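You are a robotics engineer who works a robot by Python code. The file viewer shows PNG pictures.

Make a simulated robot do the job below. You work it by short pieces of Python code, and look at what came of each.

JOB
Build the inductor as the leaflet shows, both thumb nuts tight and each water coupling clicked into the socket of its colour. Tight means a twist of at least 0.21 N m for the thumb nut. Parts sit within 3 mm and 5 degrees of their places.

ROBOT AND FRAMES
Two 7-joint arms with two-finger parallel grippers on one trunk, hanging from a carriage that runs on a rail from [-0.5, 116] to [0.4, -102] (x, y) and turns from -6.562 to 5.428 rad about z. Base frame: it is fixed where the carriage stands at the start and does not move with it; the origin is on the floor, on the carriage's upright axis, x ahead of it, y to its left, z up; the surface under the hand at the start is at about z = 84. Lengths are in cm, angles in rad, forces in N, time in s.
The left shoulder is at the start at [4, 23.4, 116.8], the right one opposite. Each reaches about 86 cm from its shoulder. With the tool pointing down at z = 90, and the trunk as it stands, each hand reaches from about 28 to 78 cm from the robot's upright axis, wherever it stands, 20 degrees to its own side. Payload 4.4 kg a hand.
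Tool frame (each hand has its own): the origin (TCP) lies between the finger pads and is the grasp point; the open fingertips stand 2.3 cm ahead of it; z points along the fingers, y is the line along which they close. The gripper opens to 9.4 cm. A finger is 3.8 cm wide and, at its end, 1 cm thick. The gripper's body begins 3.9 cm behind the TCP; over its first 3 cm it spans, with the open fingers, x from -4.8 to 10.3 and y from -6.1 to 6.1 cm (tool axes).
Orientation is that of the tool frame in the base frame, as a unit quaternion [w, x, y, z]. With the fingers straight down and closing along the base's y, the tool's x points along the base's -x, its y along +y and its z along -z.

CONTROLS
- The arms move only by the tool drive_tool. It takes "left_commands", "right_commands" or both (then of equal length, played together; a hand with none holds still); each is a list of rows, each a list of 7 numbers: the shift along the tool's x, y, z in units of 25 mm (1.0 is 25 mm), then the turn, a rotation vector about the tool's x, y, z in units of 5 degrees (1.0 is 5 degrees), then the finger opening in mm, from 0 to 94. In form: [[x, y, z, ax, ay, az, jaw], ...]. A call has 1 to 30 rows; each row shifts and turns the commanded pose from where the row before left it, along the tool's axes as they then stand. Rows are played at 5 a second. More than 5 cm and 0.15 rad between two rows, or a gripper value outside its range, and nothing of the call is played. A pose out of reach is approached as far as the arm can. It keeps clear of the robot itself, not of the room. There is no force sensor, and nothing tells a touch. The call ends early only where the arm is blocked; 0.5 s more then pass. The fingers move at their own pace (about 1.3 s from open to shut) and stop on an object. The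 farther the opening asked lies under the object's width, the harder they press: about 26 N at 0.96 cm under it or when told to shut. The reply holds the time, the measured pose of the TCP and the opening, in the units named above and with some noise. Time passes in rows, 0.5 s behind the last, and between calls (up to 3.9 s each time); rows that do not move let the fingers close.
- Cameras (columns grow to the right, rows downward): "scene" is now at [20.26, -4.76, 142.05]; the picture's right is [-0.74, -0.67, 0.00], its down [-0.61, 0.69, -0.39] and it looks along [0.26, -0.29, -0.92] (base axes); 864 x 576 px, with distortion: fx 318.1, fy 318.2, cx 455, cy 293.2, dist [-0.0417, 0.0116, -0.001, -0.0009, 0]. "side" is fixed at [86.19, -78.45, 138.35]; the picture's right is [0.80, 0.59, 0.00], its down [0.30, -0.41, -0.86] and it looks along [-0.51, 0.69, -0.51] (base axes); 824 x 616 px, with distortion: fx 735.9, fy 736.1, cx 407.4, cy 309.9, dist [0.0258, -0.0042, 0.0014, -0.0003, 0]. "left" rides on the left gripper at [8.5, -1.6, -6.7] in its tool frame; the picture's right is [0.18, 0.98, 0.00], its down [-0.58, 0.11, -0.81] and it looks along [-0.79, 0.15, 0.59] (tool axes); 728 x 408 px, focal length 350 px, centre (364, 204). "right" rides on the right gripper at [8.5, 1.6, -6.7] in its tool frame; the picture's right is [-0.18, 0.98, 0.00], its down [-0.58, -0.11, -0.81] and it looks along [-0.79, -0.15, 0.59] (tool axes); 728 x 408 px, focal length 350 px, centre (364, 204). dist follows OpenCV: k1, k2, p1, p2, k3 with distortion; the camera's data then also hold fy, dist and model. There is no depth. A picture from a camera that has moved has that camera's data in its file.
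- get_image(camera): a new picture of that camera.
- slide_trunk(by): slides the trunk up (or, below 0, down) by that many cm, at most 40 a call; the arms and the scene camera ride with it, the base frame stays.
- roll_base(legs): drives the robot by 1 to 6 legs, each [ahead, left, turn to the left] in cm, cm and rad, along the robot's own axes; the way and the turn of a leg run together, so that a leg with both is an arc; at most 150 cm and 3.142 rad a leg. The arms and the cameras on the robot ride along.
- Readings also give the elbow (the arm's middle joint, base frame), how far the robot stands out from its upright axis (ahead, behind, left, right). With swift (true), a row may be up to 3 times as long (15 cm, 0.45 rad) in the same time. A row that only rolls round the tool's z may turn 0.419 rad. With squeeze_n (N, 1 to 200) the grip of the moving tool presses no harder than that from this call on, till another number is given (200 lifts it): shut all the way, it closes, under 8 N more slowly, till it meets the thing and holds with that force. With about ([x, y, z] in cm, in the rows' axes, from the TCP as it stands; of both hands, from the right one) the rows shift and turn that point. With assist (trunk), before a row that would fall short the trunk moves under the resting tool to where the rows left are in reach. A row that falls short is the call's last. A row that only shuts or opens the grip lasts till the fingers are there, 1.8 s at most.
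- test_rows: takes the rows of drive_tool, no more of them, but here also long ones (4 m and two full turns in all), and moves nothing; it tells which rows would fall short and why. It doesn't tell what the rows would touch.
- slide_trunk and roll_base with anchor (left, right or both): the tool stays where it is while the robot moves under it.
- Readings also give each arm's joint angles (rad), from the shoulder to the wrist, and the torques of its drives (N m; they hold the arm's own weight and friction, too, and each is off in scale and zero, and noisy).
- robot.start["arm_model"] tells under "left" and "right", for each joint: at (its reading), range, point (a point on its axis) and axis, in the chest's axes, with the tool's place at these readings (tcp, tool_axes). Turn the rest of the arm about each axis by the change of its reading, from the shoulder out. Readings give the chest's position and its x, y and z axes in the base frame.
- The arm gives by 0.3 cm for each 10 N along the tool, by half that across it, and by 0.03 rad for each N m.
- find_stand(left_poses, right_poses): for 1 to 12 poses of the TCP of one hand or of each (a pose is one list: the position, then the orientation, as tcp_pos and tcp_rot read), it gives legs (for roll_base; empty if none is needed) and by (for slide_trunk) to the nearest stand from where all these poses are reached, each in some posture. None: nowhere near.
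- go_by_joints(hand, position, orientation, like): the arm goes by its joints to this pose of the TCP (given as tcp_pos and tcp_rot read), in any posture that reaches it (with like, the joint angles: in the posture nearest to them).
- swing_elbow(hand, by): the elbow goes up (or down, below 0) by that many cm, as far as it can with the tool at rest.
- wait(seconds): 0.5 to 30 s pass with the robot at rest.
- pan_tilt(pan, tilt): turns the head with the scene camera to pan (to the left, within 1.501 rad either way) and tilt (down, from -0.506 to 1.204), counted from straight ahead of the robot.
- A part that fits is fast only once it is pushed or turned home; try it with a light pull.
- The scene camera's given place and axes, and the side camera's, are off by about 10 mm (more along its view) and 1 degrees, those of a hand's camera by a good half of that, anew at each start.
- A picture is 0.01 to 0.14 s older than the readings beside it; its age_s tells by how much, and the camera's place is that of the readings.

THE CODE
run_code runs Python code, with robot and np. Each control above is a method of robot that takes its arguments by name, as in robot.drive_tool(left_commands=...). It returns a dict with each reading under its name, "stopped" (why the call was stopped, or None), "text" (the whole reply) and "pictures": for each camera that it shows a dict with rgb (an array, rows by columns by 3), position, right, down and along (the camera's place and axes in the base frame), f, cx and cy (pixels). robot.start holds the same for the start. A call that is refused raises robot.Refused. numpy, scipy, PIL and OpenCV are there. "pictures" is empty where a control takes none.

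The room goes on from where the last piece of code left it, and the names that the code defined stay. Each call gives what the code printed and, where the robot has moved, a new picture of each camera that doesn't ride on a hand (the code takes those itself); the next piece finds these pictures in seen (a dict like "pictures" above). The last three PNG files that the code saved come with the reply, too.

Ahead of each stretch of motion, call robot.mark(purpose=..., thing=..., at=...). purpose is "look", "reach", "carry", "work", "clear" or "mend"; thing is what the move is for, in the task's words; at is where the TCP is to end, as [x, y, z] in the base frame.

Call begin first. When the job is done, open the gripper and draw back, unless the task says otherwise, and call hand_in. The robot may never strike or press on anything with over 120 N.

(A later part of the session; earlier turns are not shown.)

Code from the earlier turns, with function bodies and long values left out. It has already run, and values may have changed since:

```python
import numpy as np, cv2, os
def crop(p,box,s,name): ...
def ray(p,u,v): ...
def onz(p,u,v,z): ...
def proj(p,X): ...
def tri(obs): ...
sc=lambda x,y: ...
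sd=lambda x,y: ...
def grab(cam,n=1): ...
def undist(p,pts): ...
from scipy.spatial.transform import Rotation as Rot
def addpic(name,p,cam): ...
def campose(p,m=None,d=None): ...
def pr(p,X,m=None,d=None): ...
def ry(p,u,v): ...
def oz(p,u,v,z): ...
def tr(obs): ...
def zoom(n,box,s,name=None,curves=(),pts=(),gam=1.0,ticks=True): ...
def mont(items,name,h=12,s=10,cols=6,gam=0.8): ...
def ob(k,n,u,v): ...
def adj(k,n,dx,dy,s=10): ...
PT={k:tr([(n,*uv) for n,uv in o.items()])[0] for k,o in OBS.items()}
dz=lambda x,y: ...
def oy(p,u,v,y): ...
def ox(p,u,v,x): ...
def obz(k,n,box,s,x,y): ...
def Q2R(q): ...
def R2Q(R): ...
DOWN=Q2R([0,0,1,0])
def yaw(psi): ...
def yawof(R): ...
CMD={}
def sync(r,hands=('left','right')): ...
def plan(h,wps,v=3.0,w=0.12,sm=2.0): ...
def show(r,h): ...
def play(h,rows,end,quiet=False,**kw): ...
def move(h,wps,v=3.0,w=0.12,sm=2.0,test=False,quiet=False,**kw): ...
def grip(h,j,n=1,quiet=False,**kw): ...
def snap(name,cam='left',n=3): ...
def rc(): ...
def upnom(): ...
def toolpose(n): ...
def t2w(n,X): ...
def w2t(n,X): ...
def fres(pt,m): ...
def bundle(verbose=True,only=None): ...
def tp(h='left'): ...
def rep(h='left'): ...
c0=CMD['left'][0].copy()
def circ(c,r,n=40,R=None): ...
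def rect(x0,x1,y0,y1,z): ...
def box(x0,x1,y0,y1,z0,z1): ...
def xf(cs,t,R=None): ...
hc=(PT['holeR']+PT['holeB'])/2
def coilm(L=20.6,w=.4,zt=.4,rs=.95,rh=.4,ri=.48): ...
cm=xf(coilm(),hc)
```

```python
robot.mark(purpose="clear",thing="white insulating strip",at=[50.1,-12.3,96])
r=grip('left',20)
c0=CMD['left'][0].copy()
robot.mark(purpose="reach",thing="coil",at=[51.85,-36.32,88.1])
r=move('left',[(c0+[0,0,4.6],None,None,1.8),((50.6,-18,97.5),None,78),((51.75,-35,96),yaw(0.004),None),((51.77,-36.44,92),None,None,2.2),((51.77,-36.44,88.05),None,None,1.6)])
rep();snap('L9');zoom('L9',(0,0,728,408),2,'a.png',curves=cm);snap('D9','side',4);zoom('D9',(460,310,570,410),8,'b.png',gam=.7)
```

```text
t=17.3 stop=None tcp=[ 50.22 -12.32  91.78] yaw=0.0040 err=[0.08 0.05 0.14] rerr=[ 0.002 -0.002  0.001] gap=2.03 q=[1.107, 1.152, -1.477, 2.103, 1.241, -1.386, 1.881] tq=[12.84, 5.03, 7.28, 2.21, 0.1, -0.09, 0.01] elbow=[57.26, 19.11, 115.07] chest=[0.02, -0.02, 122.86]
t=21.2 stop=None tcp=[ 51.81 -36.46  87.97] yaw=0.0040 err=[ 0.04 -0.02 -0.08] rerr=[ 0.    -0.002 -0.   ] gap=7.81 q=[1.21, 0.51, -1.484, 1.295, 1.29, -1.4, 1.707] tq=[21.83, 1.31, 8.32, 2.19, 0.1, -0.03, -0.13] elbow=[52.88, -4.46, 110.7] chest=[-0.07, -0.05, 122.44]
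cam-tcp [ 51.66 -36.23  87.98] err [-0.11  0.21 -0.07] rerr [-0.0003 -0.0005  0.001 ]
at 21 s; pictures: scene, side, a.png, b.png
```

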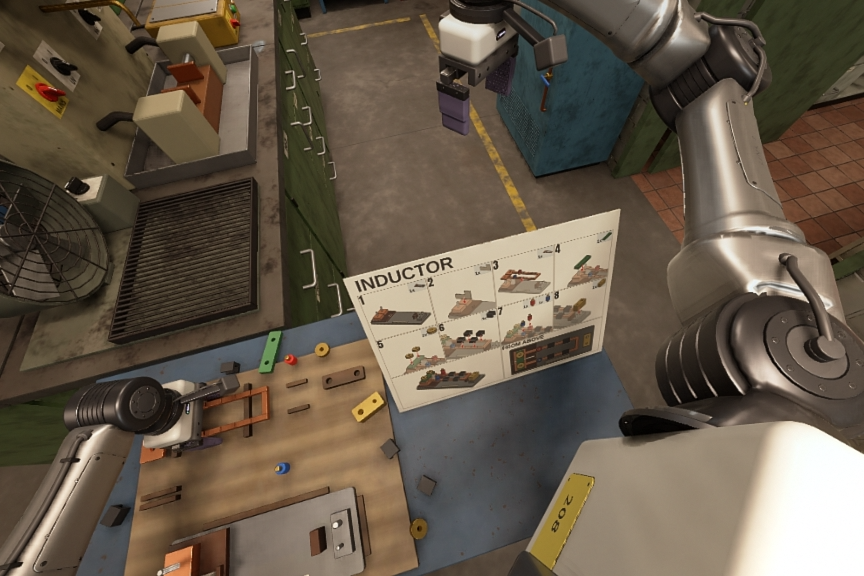

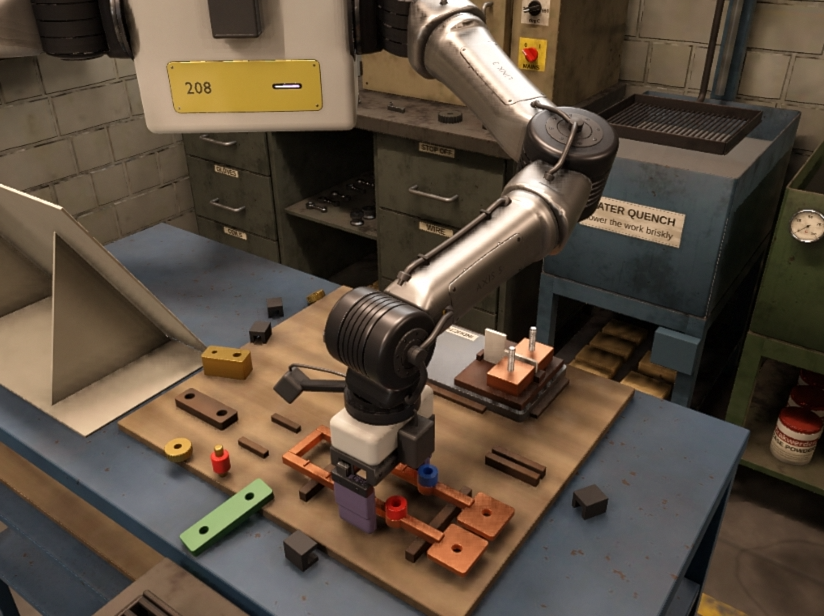

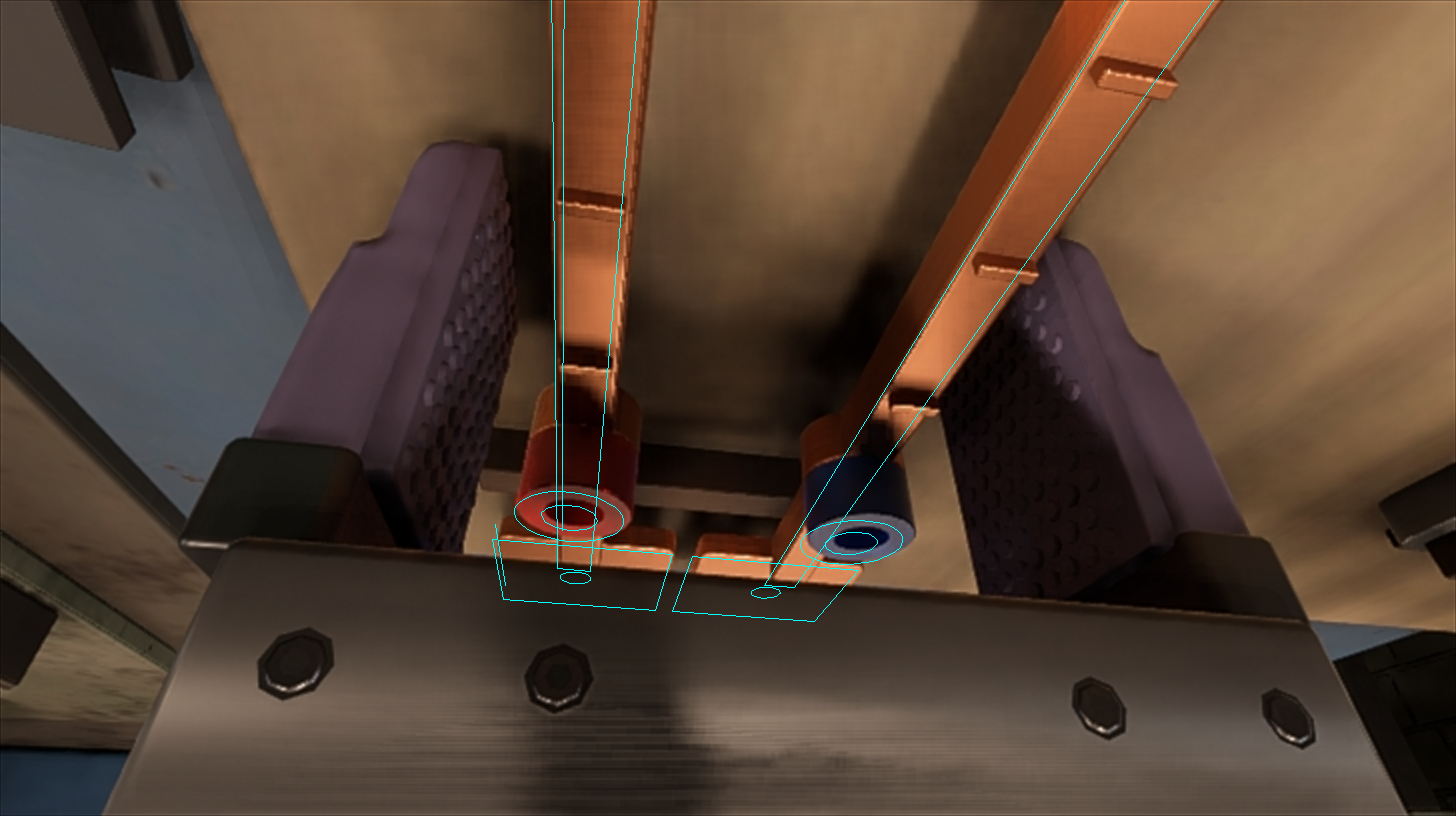

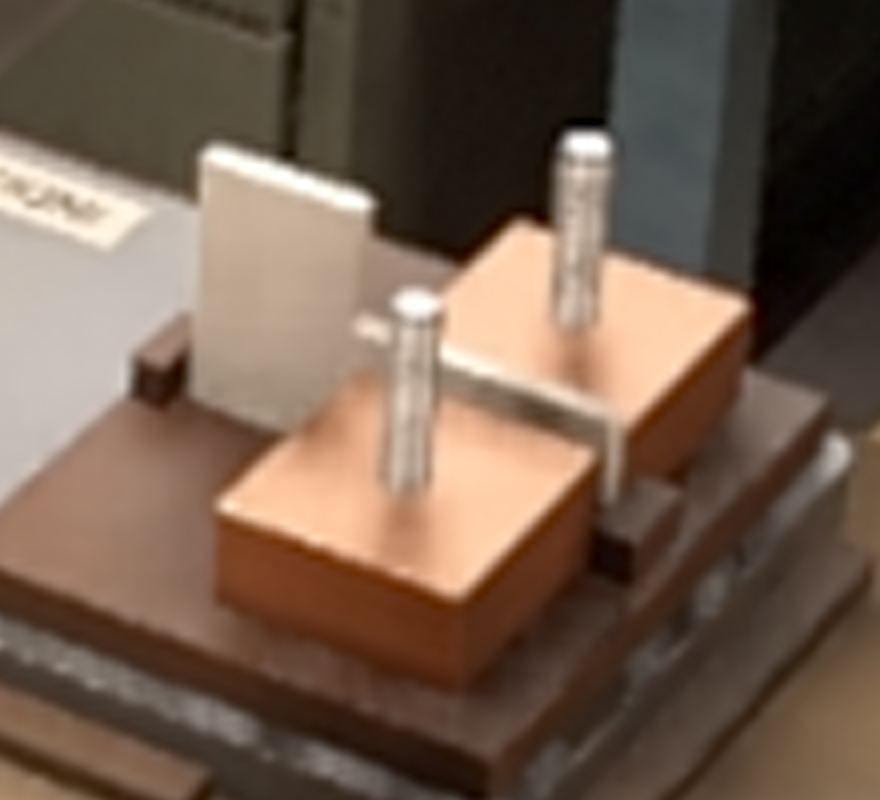

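```python
r=grip('left',0)
snap('L10')
robot.mark(purpose="carry",thing="coil",at=[43.55,-12.32,90.5])
c0=CMD['left'][0].copy()
r=move('left',[(c0+[0,0,3],None,None,1.5),((50.5,-33,95.8),None,None,2.5),((43.7,-14,96),yaw(0.007),None,2.5),((43.5,-12.42,94.6),None,None,1.2)])
rep();snap('L11');zoom('L11',(0,0,728,408),2,'a.png');zoom('L10',(0,0,728,408),2,'b.png');snap('D11','side',6);zoom('D11',(460,290,580,400),11,'c.png',gam=.8)
```

```text
t=22.5 stop=None tcp=[ 51.81 -36.44  87.97] yaw=0.0040 err=[ 0.04  0.   -0.08] rerr=[ 0.002 -0.002 -0.   ] gap=6.16 q=[1.21, 0.51, -1.482, 1.295, 1.29, -1.401, 1.707] tq=[22.61, 1.54, 8.07, 2.15, -0.07, 0.15, -0.08] elbow=[52.84, -4.23, 110.67] chest=[-0.07, -0.04, 122.44]
t=26.4 stop=None tcp=[ 43.42 -12.38  94.52] yaw=0.0040 err=[-0.08  0.04 -0.08] rerr=[ 0.002  0.    -0.003] gap=6.16 q=[1.129, 1.107, -1.464, 2.292, 1.234, -1.484, 2.101] tq=[13.48, 3.66, 8.75, 3.62, 0.11, -0.25, 0.09] elbow=[57.17, 17.08, 114.55] chest=[-0.08, 0.05, 122.57]
cam-tcp [ 43.45 -12.25  94.5 ] err [-0.05  0.17 -0.1 ] rerr [ 0.0008  0.0004 -0.0013]
at 26 s; pictures: scene, side, a.png, b.png, c.png
```

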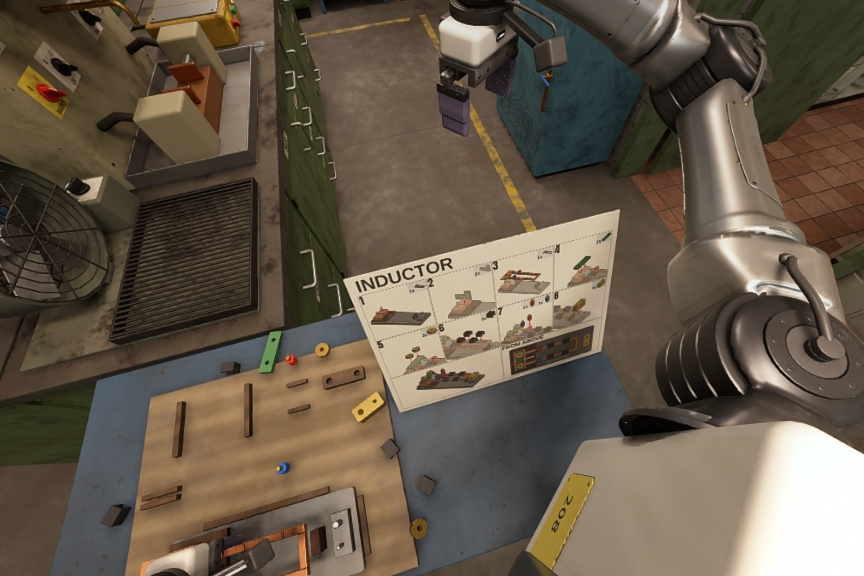

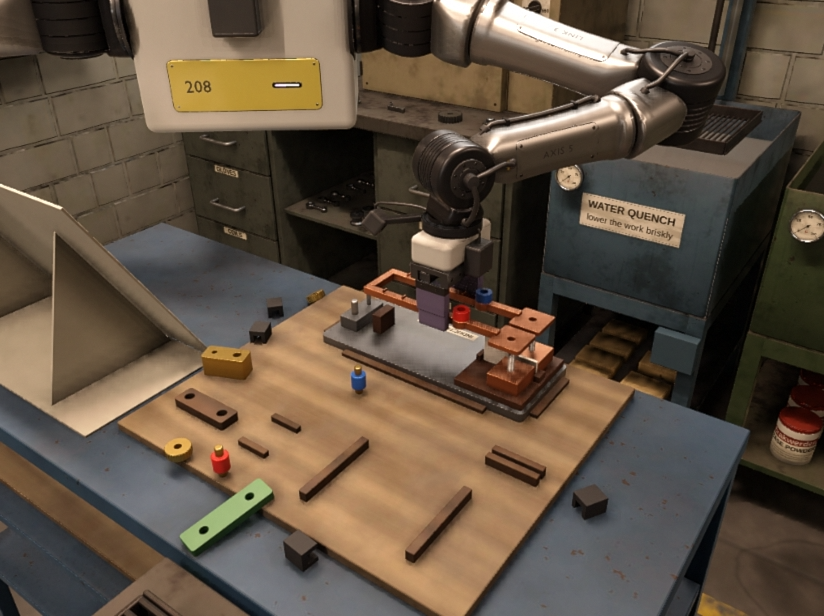

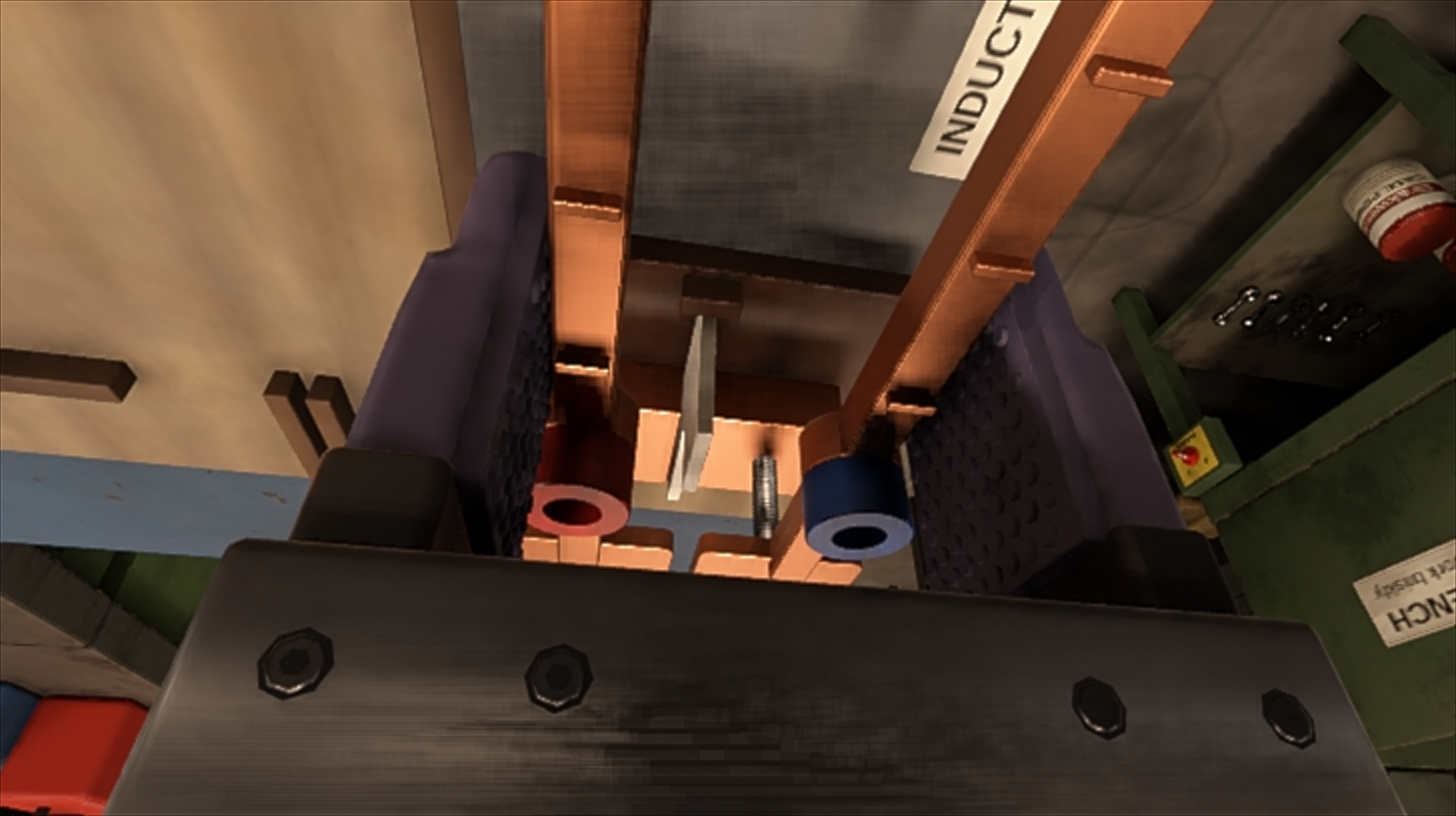

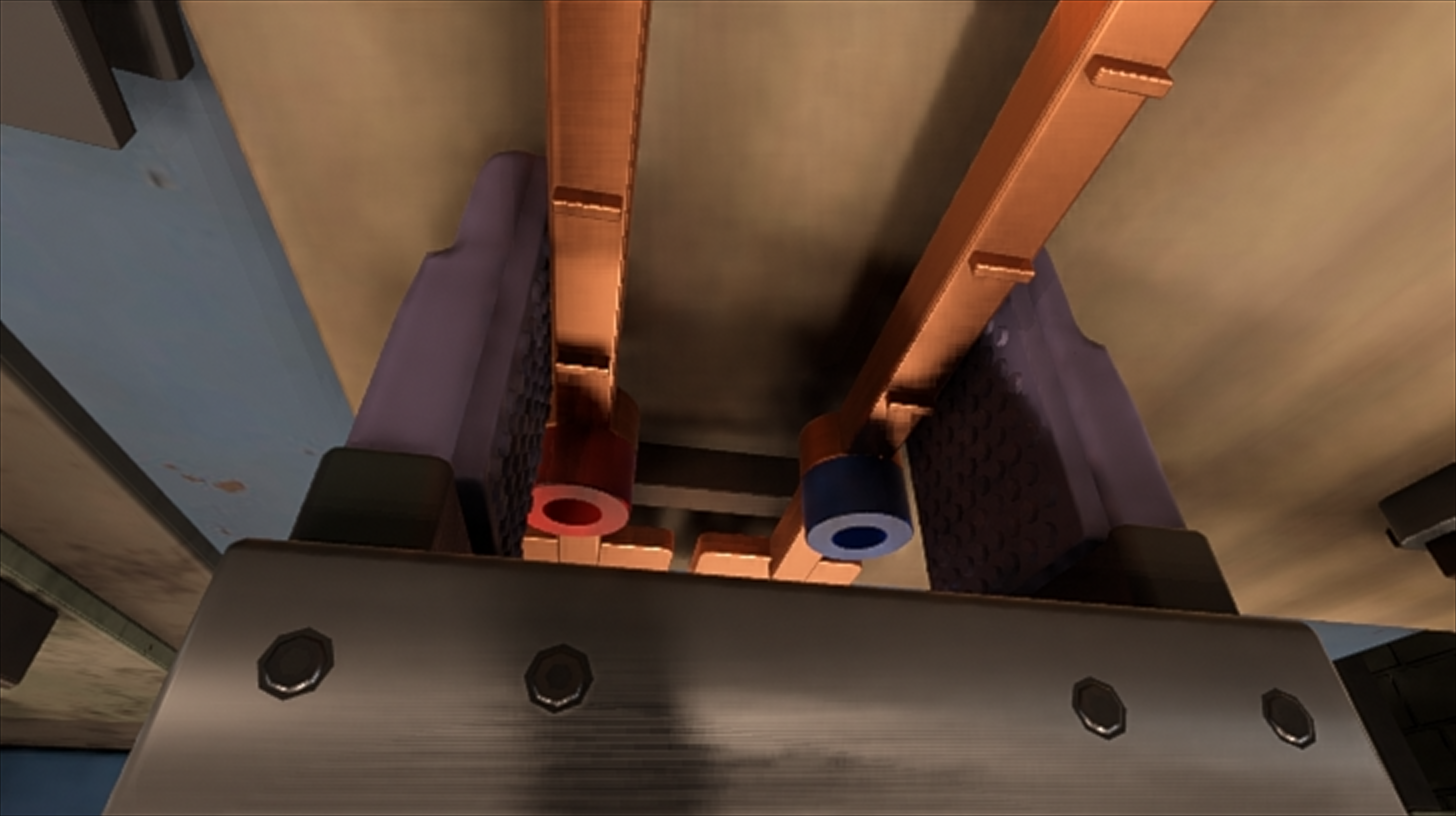

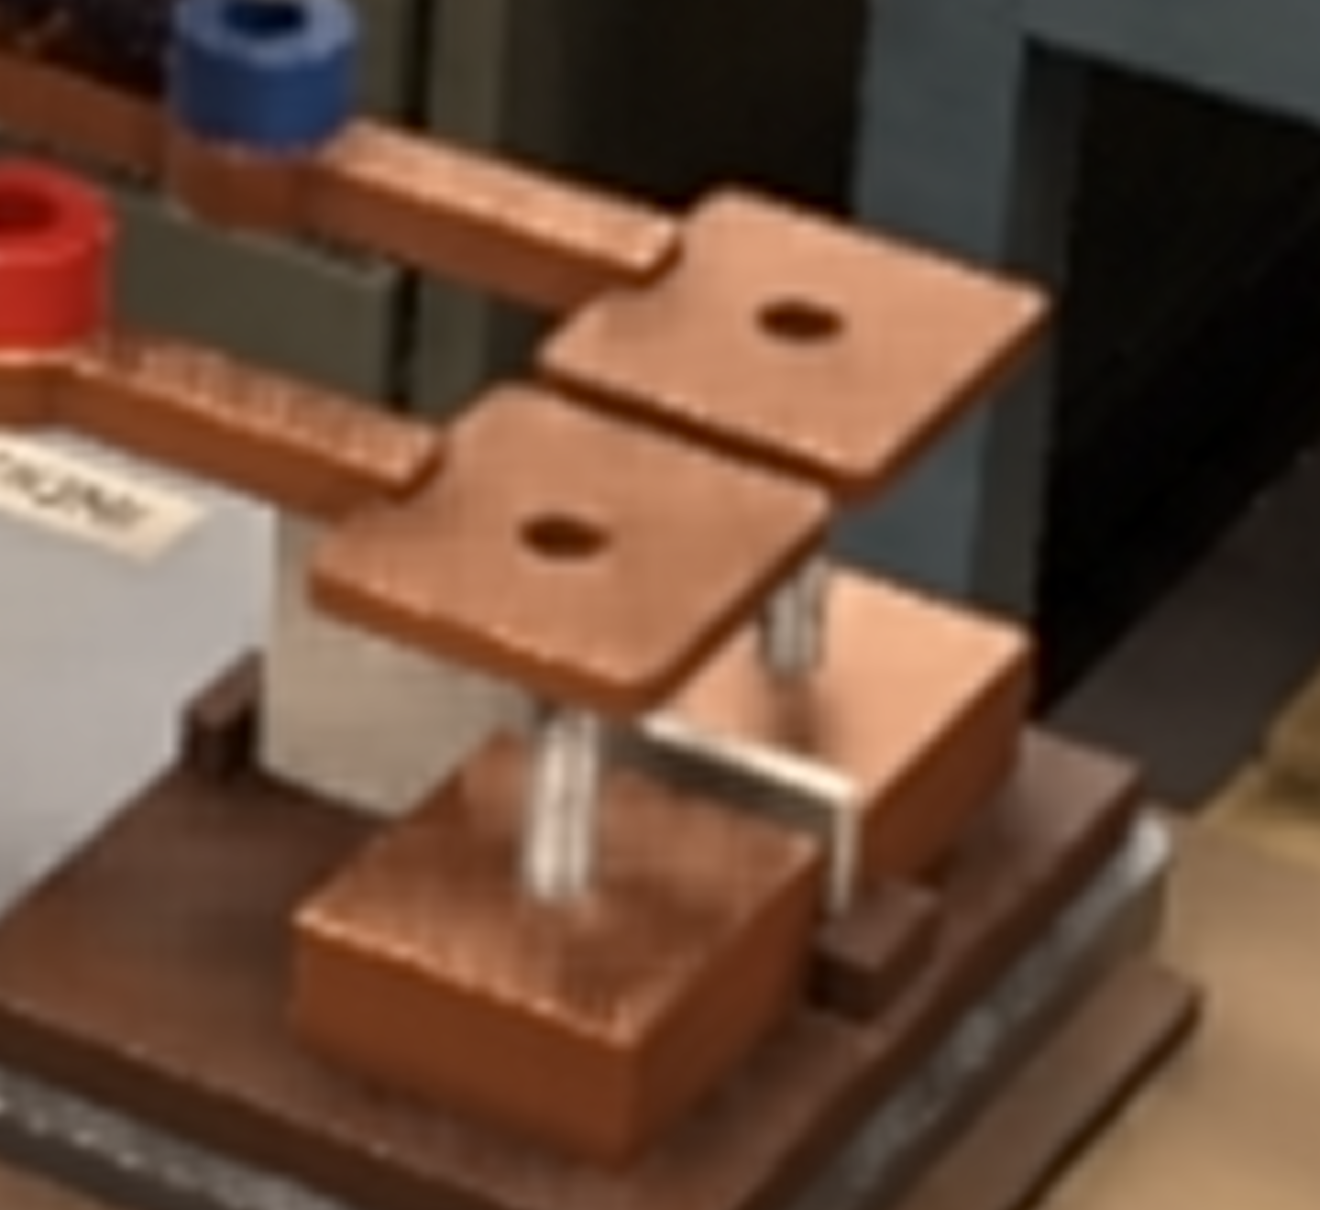

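```python
SC=(PT['stud1']+PT['stud2'])/2;BY=0.007
RB=Rot.from_euler('z',BY)
def basem():
    zt=89.03-SC[2];zf=87.3-SC[2]
    cs=box(-1.95,2.03,-4.6,-.22,zf,zt)+box(-1.95,2.03,.22,4.6,zf,zt)+[rect(-5.6,-5.09,-.76,.76,88.05-SC[2])]
    for s in(-1,1):cs+=[circ((0,2.6*s,0),.25),circ((0,2.6*s,zt),.3),np.array([[0,2.6*s-.3,zt],[0,2.6*s-.3,0]]),np.array([[0,2.6*s+.3,zt],[0,2.6*s+.3,0]])]
    return xf(cs,SC,RB)
bm=basem()
# coil in tool frame from picture L10
def pick(n,box,s,x,y):return (n,box[0]+x/s,box[1]+y/s)
for nm,q in(('R',(563,537)),('B',(800,320))):
    for z in(93.35,93.45,93.55):print(nm,z,oz(*pick('D',(460,290),11,*q),z).round(2))
print(PT['stud1'],PT['stud2'])
Rt,tt=toolpose('L11');print(tt)
def coil_t(x=-10.1,y=0,z=1.06,ya=0):
    return xf(coilm(L=20.9,w=.45,rs=1.0),(x,y,z),Rot.from_euler('z',ya)*DOWN)
zoom('L11',(255,115,475,305),6.5,'a.png',curves=bm+[t2w('L11',c) for c in coil_t()],gam=.7)
```

```text
R 93.35 [ 53.46 -14.84  93.35]
R 93.45 [ 53.54 -14.98  93.45]
R 93.55 [ 53.61 -15.12  93.55]
B 93.35 [53.42 -9.57 93.35]
B 93.45 [53.49 -9.72 93.45]
B 93.55 [53.56 -9.88 93.55]
[ 53.66645825 -14.84535556  92.19967394] [53.62603317 -9.64903676 92.20325791]
[ 43.45372978 -12.24629588  94.49972326]
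at 26 s; pictures: a.png
```

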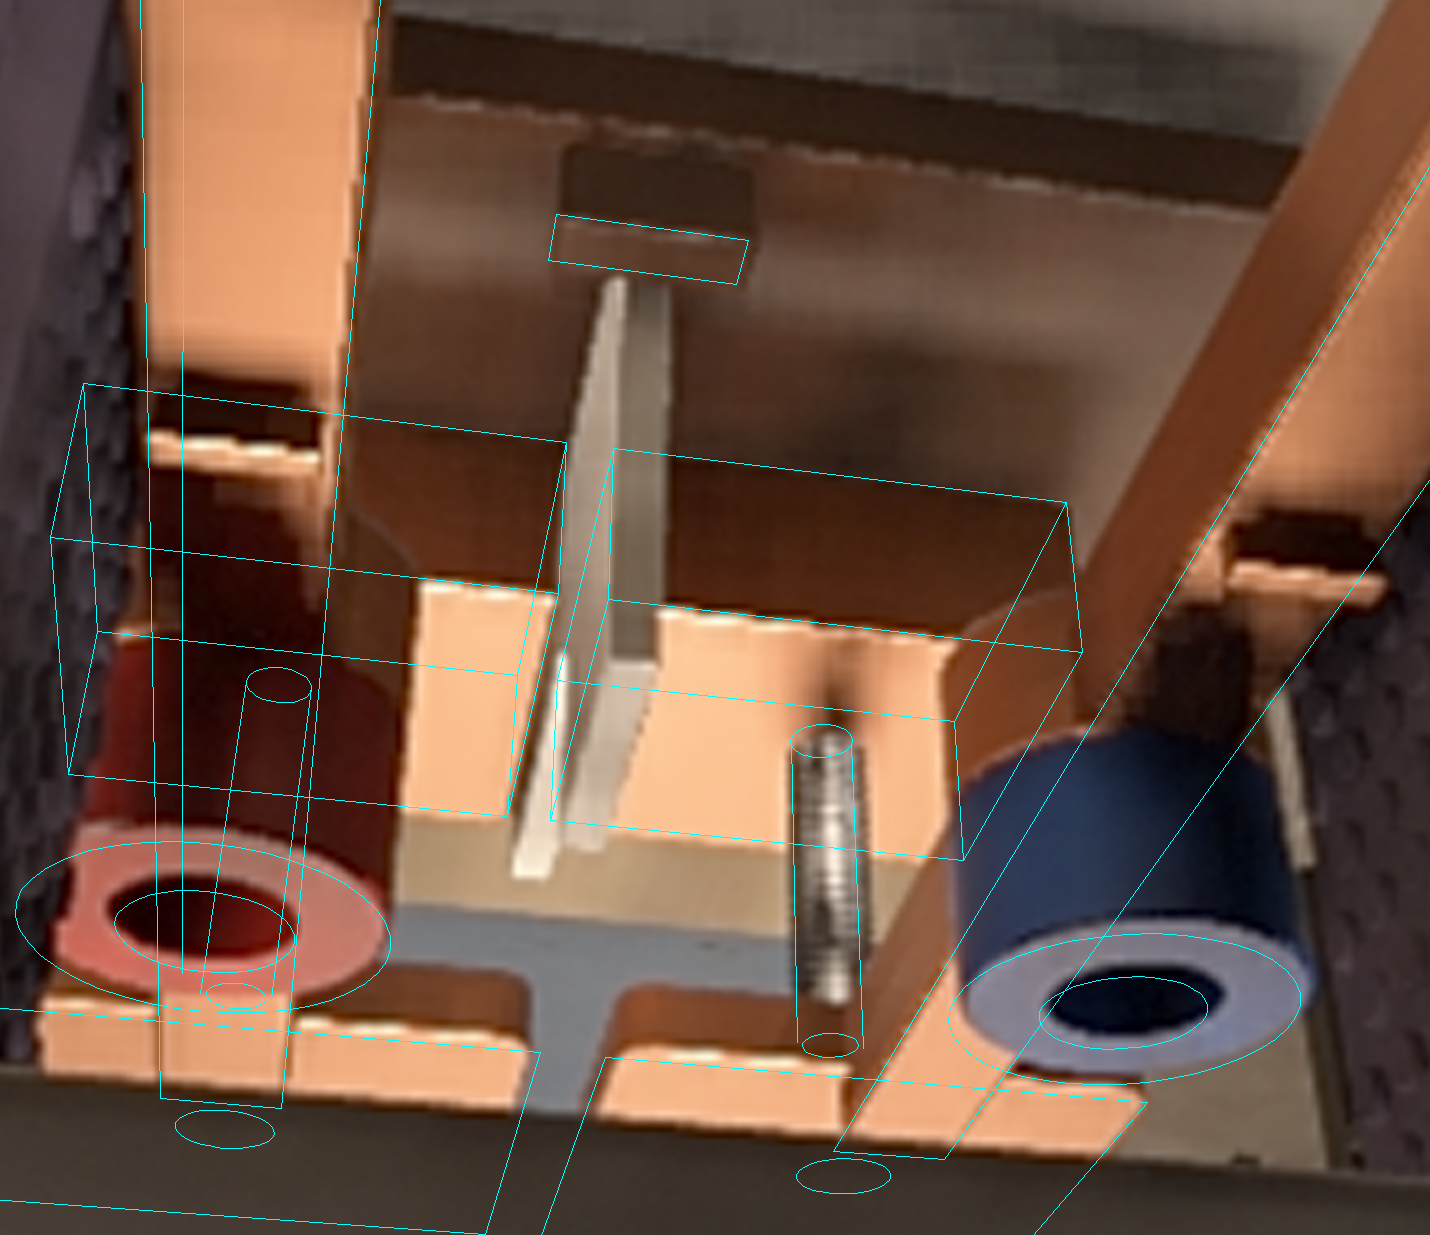

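```python
c0=CMD['left'][0].copy()
r=move('left',[(c0+[0.22,0,-0.3],None,None,0.5),(c0+[0.2,0,-0.72],None,None,0.5)],sm=1)
rep();snap('L12');snap('D12','side',6)
zoom('L12',(255,115,475,305),5,'a.png',curves=bm+[t2w('L12',c) for c in coil_t(-10.0,0,1.12)],gam=.7)
zoom('D12',(480,300,560,380),13,'b.png',gam=.8,curves=bm[-8:]+[t2w('L12',c) for c in coil_t(-10.0,0,1.12)])
```

```text
t=27.2 stop=None tcp=[ 43.55 -12.29  93.83] yaw=0.0040 err=[-0.15  0.13 -0.05] rerr=[ 0.002  0.    -0.003] gap=6.16 q=[1.117, 1.107, -1.47, 2.279, 1.22, -1.471, 2.091] tq=[13.68, 3.7, 8.65, 2.29, -0.14, -0.04, -0.15] elbow=[57.04, 17.21, 114.37] chest=[-0.08, 0.06, 122.57]
cam-tcp [ 43.7  -12.29  93.87] err [ 0.    0.13 -0.01] rerr [ 0.0004  0.0008 -0.0019]
at 27 s; pictures: scene, side, a.png, b.png
```

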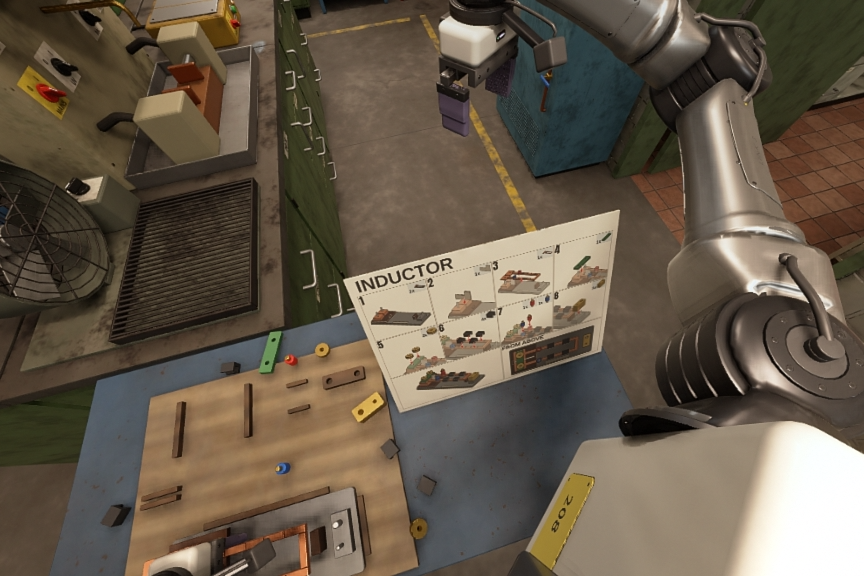

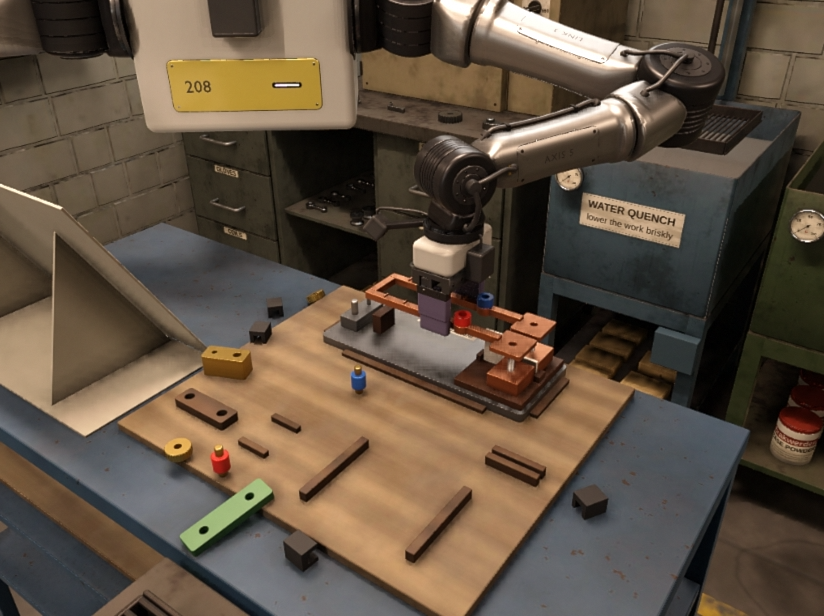

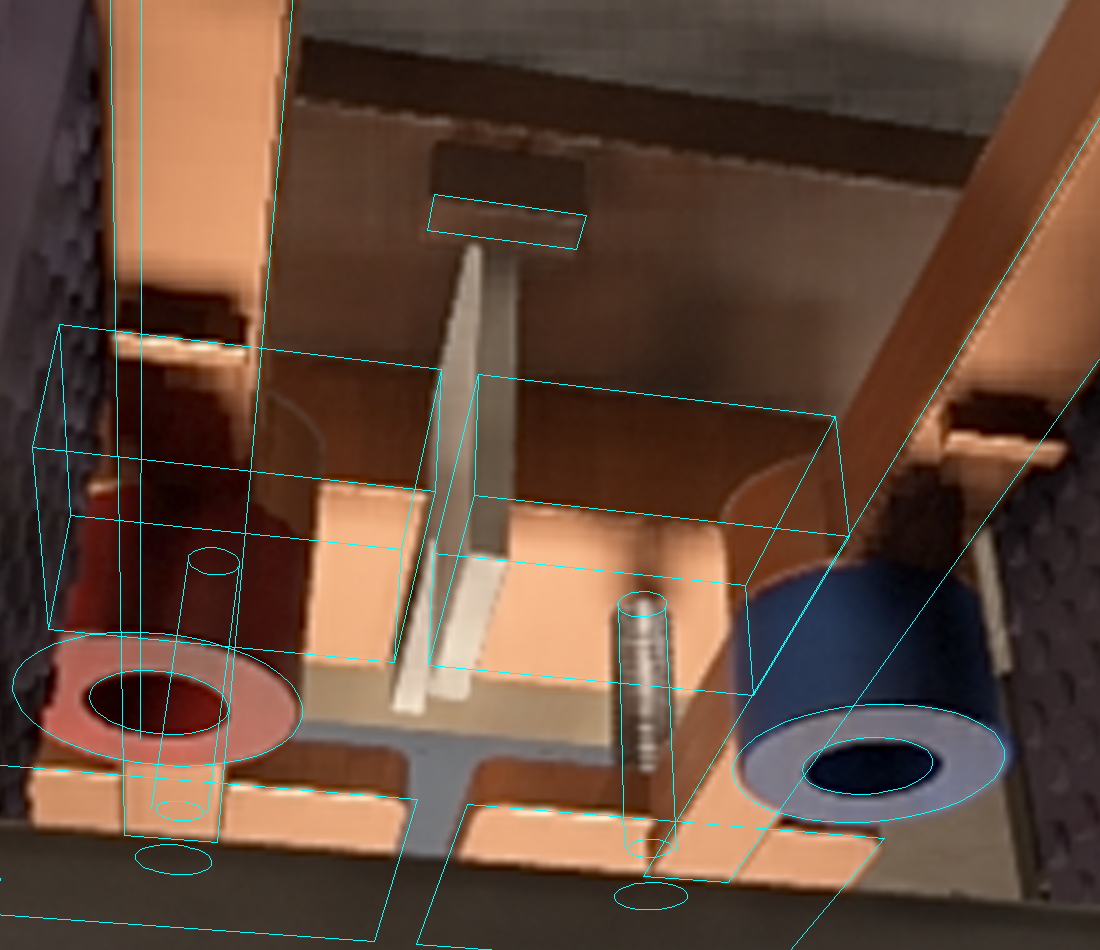

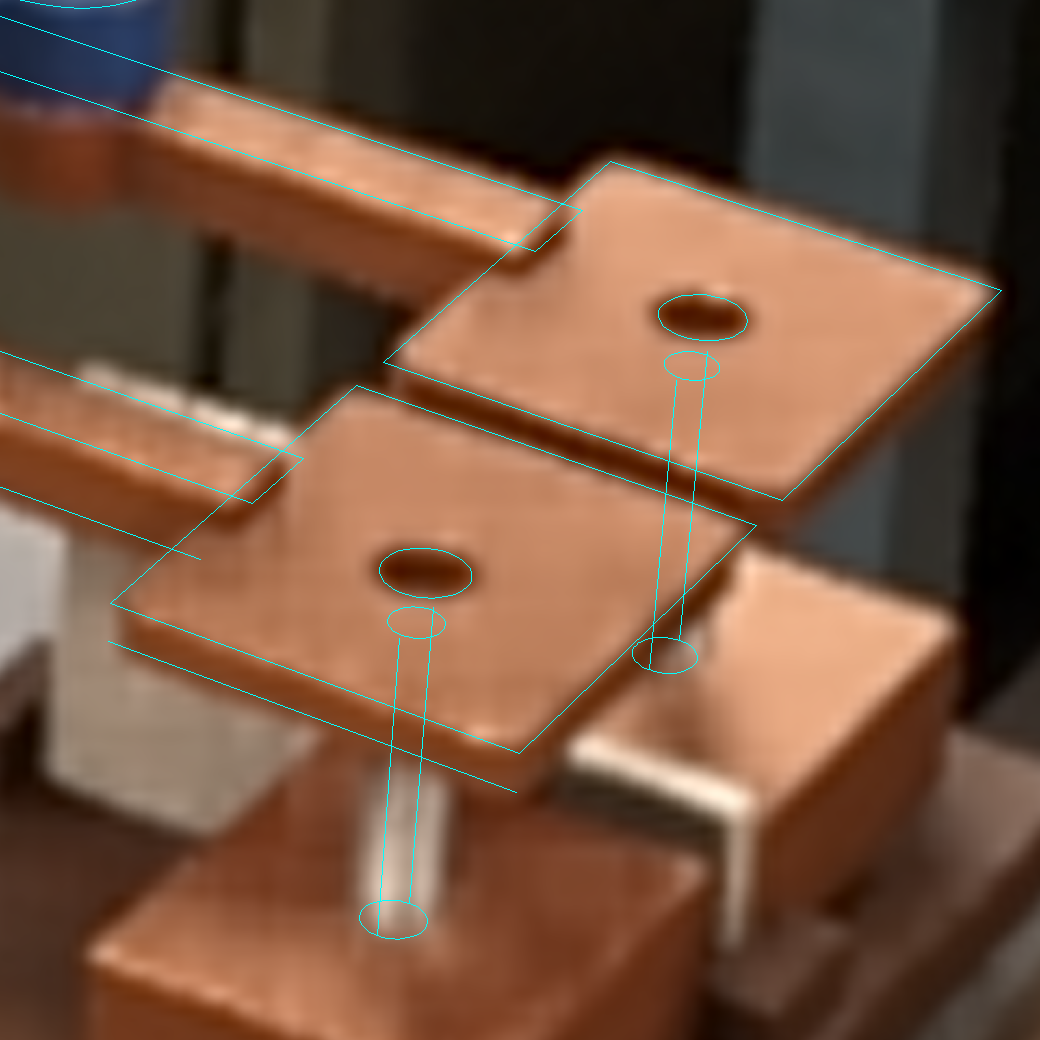

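```python
c0=CMD['left'][0].copy()
r=move('left',[(c0+[0,0,-0.7],None,None,0.4),(c0+[0,0,-2.55],None,None,0.7)],sm=1)
rep();snap('L13');snap('D13','side',6)
zoom('L13',(255,115,475,305),5,'a.png',curves=bm+[t2w('L13',c) for c in coil_t(-10.0,0,1.12)],gam=.7)
zoom('D13',(480,315,560,395),13,'b.png',gam=.8)
```

```text
t=28.8 stop=None tcp=[ 43.68 -12.35  91.28] yaw=0.0040 err=[-0.02  0.07 -0.05] rerr=[ 0.002  0.    -0.003] gap=6.16 q=[1.091, 1.094, -1.515, 2.248, 1.166, -1.422, 2.089] tq=[13.59, 5.14, 8.0, 2.89, -0.16, 0.0, -0.07] elbow=[56.98, 16.83, 113.48] chest=[-0.08, 0.05, 122.56]
cam-tcp [ 43.79 -12.13  91.41] err [0.09 0.29 0.08] rerr [ 0.002   0.0028 -0.0026]
at 29 s; pictures: scene, side, a.png, b.png
```

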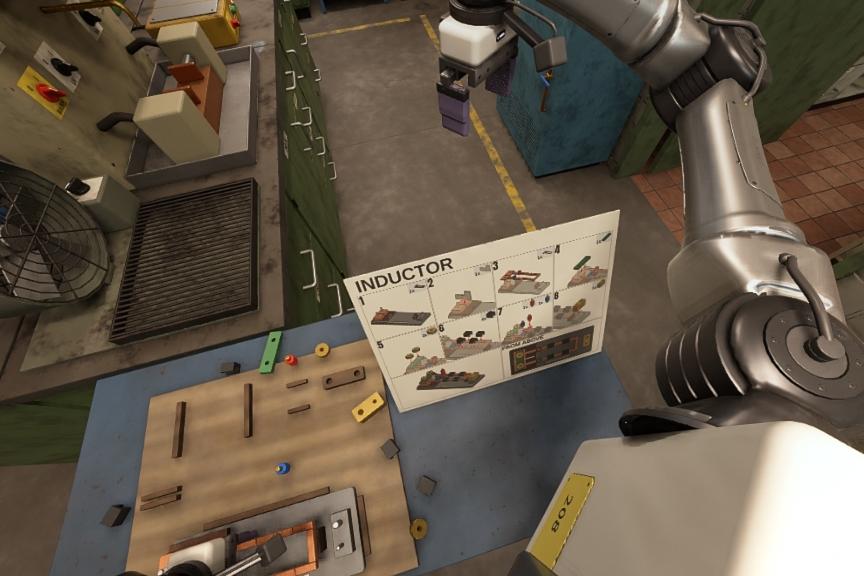

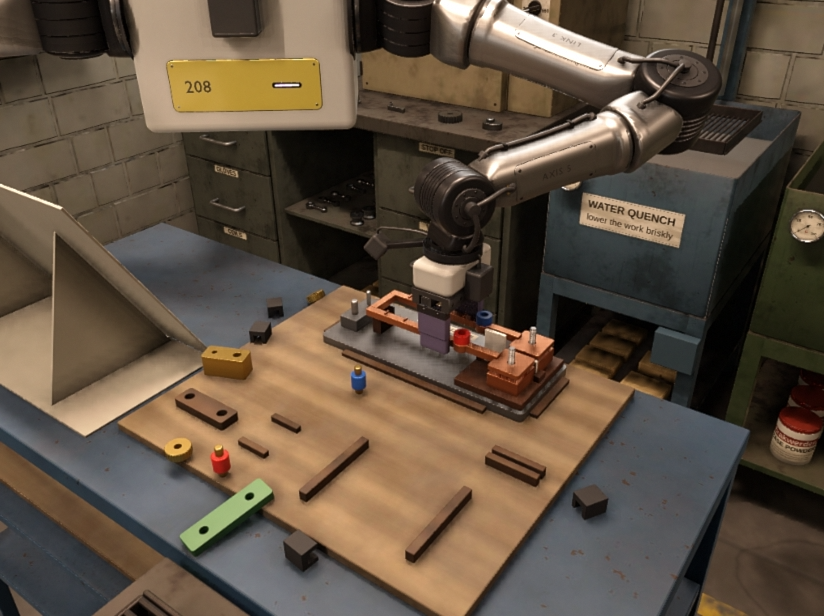

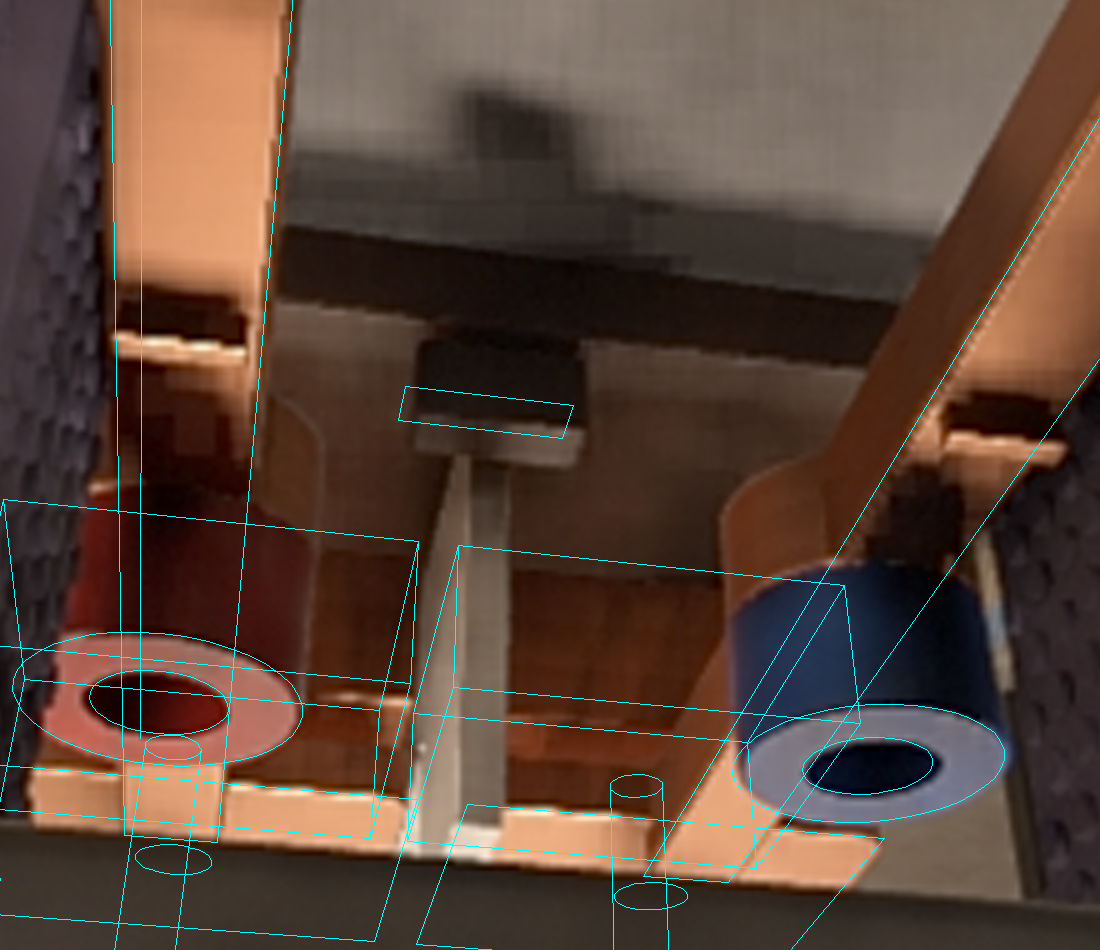

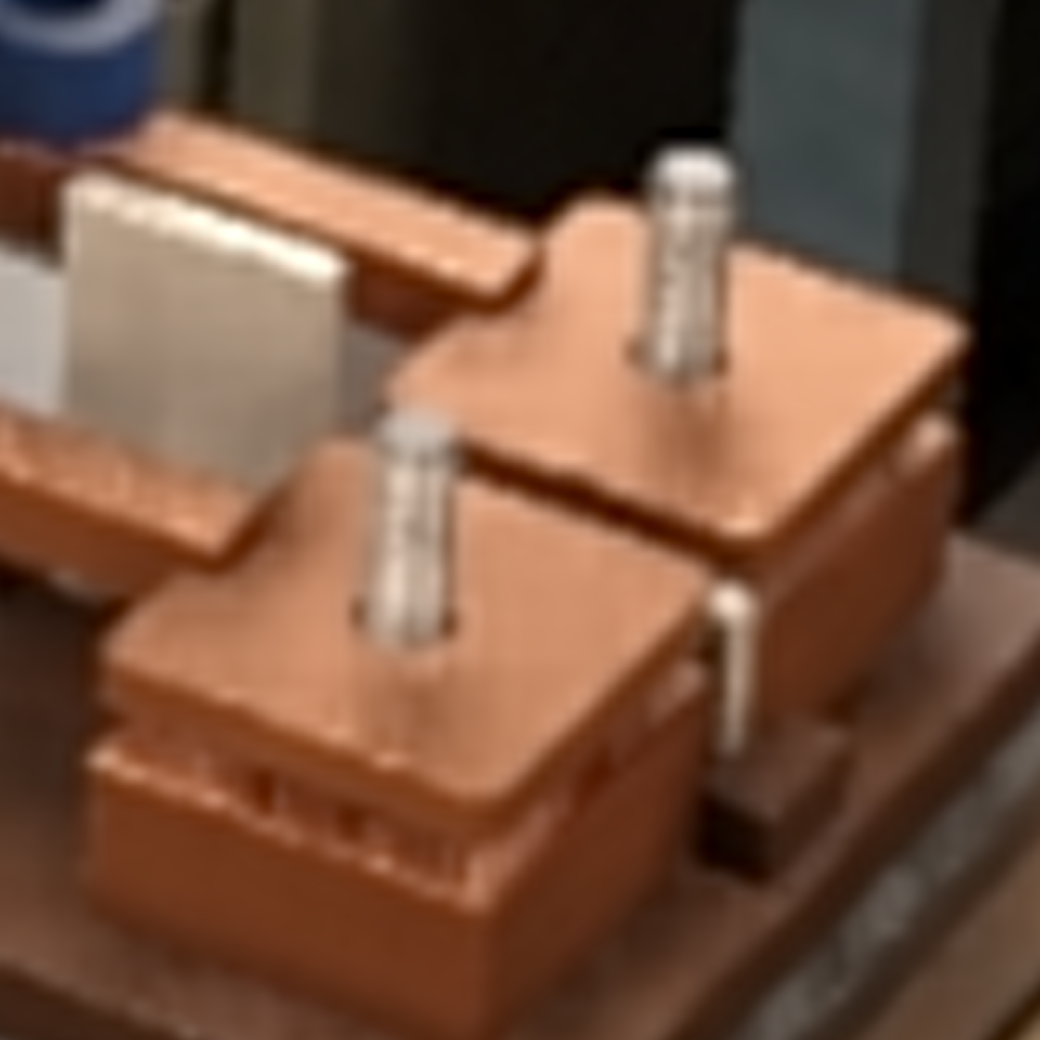

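```python
c0=CMD['left'][0].copy()
r=move('left',[(c0+[0,0,-0.8],None,None,0.4)],sm=1)
rep();snap('L14');snap('D14','side',6)
zoom('L14',(255,115,475,305),4,'a.png',curves=[t2w('L14',c) for c in coil_t(-10.0,0,1.12)],gam=.7)
zoom('D14',(330,270,580,420),6,'b.png',gam=.8)
zoom('D14',(160,425,340,585),8,'c.png',gam=.6)
```

```text
t=29.6 stop=None tcp=[ 43.75 -12.36  90.8 ] yaw=0.0040 err=[0.05 0.06 0.27] rerr=[ 0.002 -0.002 -0.003] gap=6.16 q=[1.08, 1.089, -1.518, 2.241, 1.152, -1.415, 2.089] tq=[10.22, 4.05, 5.97, 2.1, -0.72, 0.38, -0.02] elbow=[56.89, 16.79, 113.25] chest=[-0.03, 0.06, 122.58]
cam-tcp [ 43.75 -12.29  90.9 ] err [0.05 0.13 0.37] rerr [-0.0004 -0.0009 -0.001 ]
at 30 s; pictures: scene, side, a.png, b.png, c.png
```

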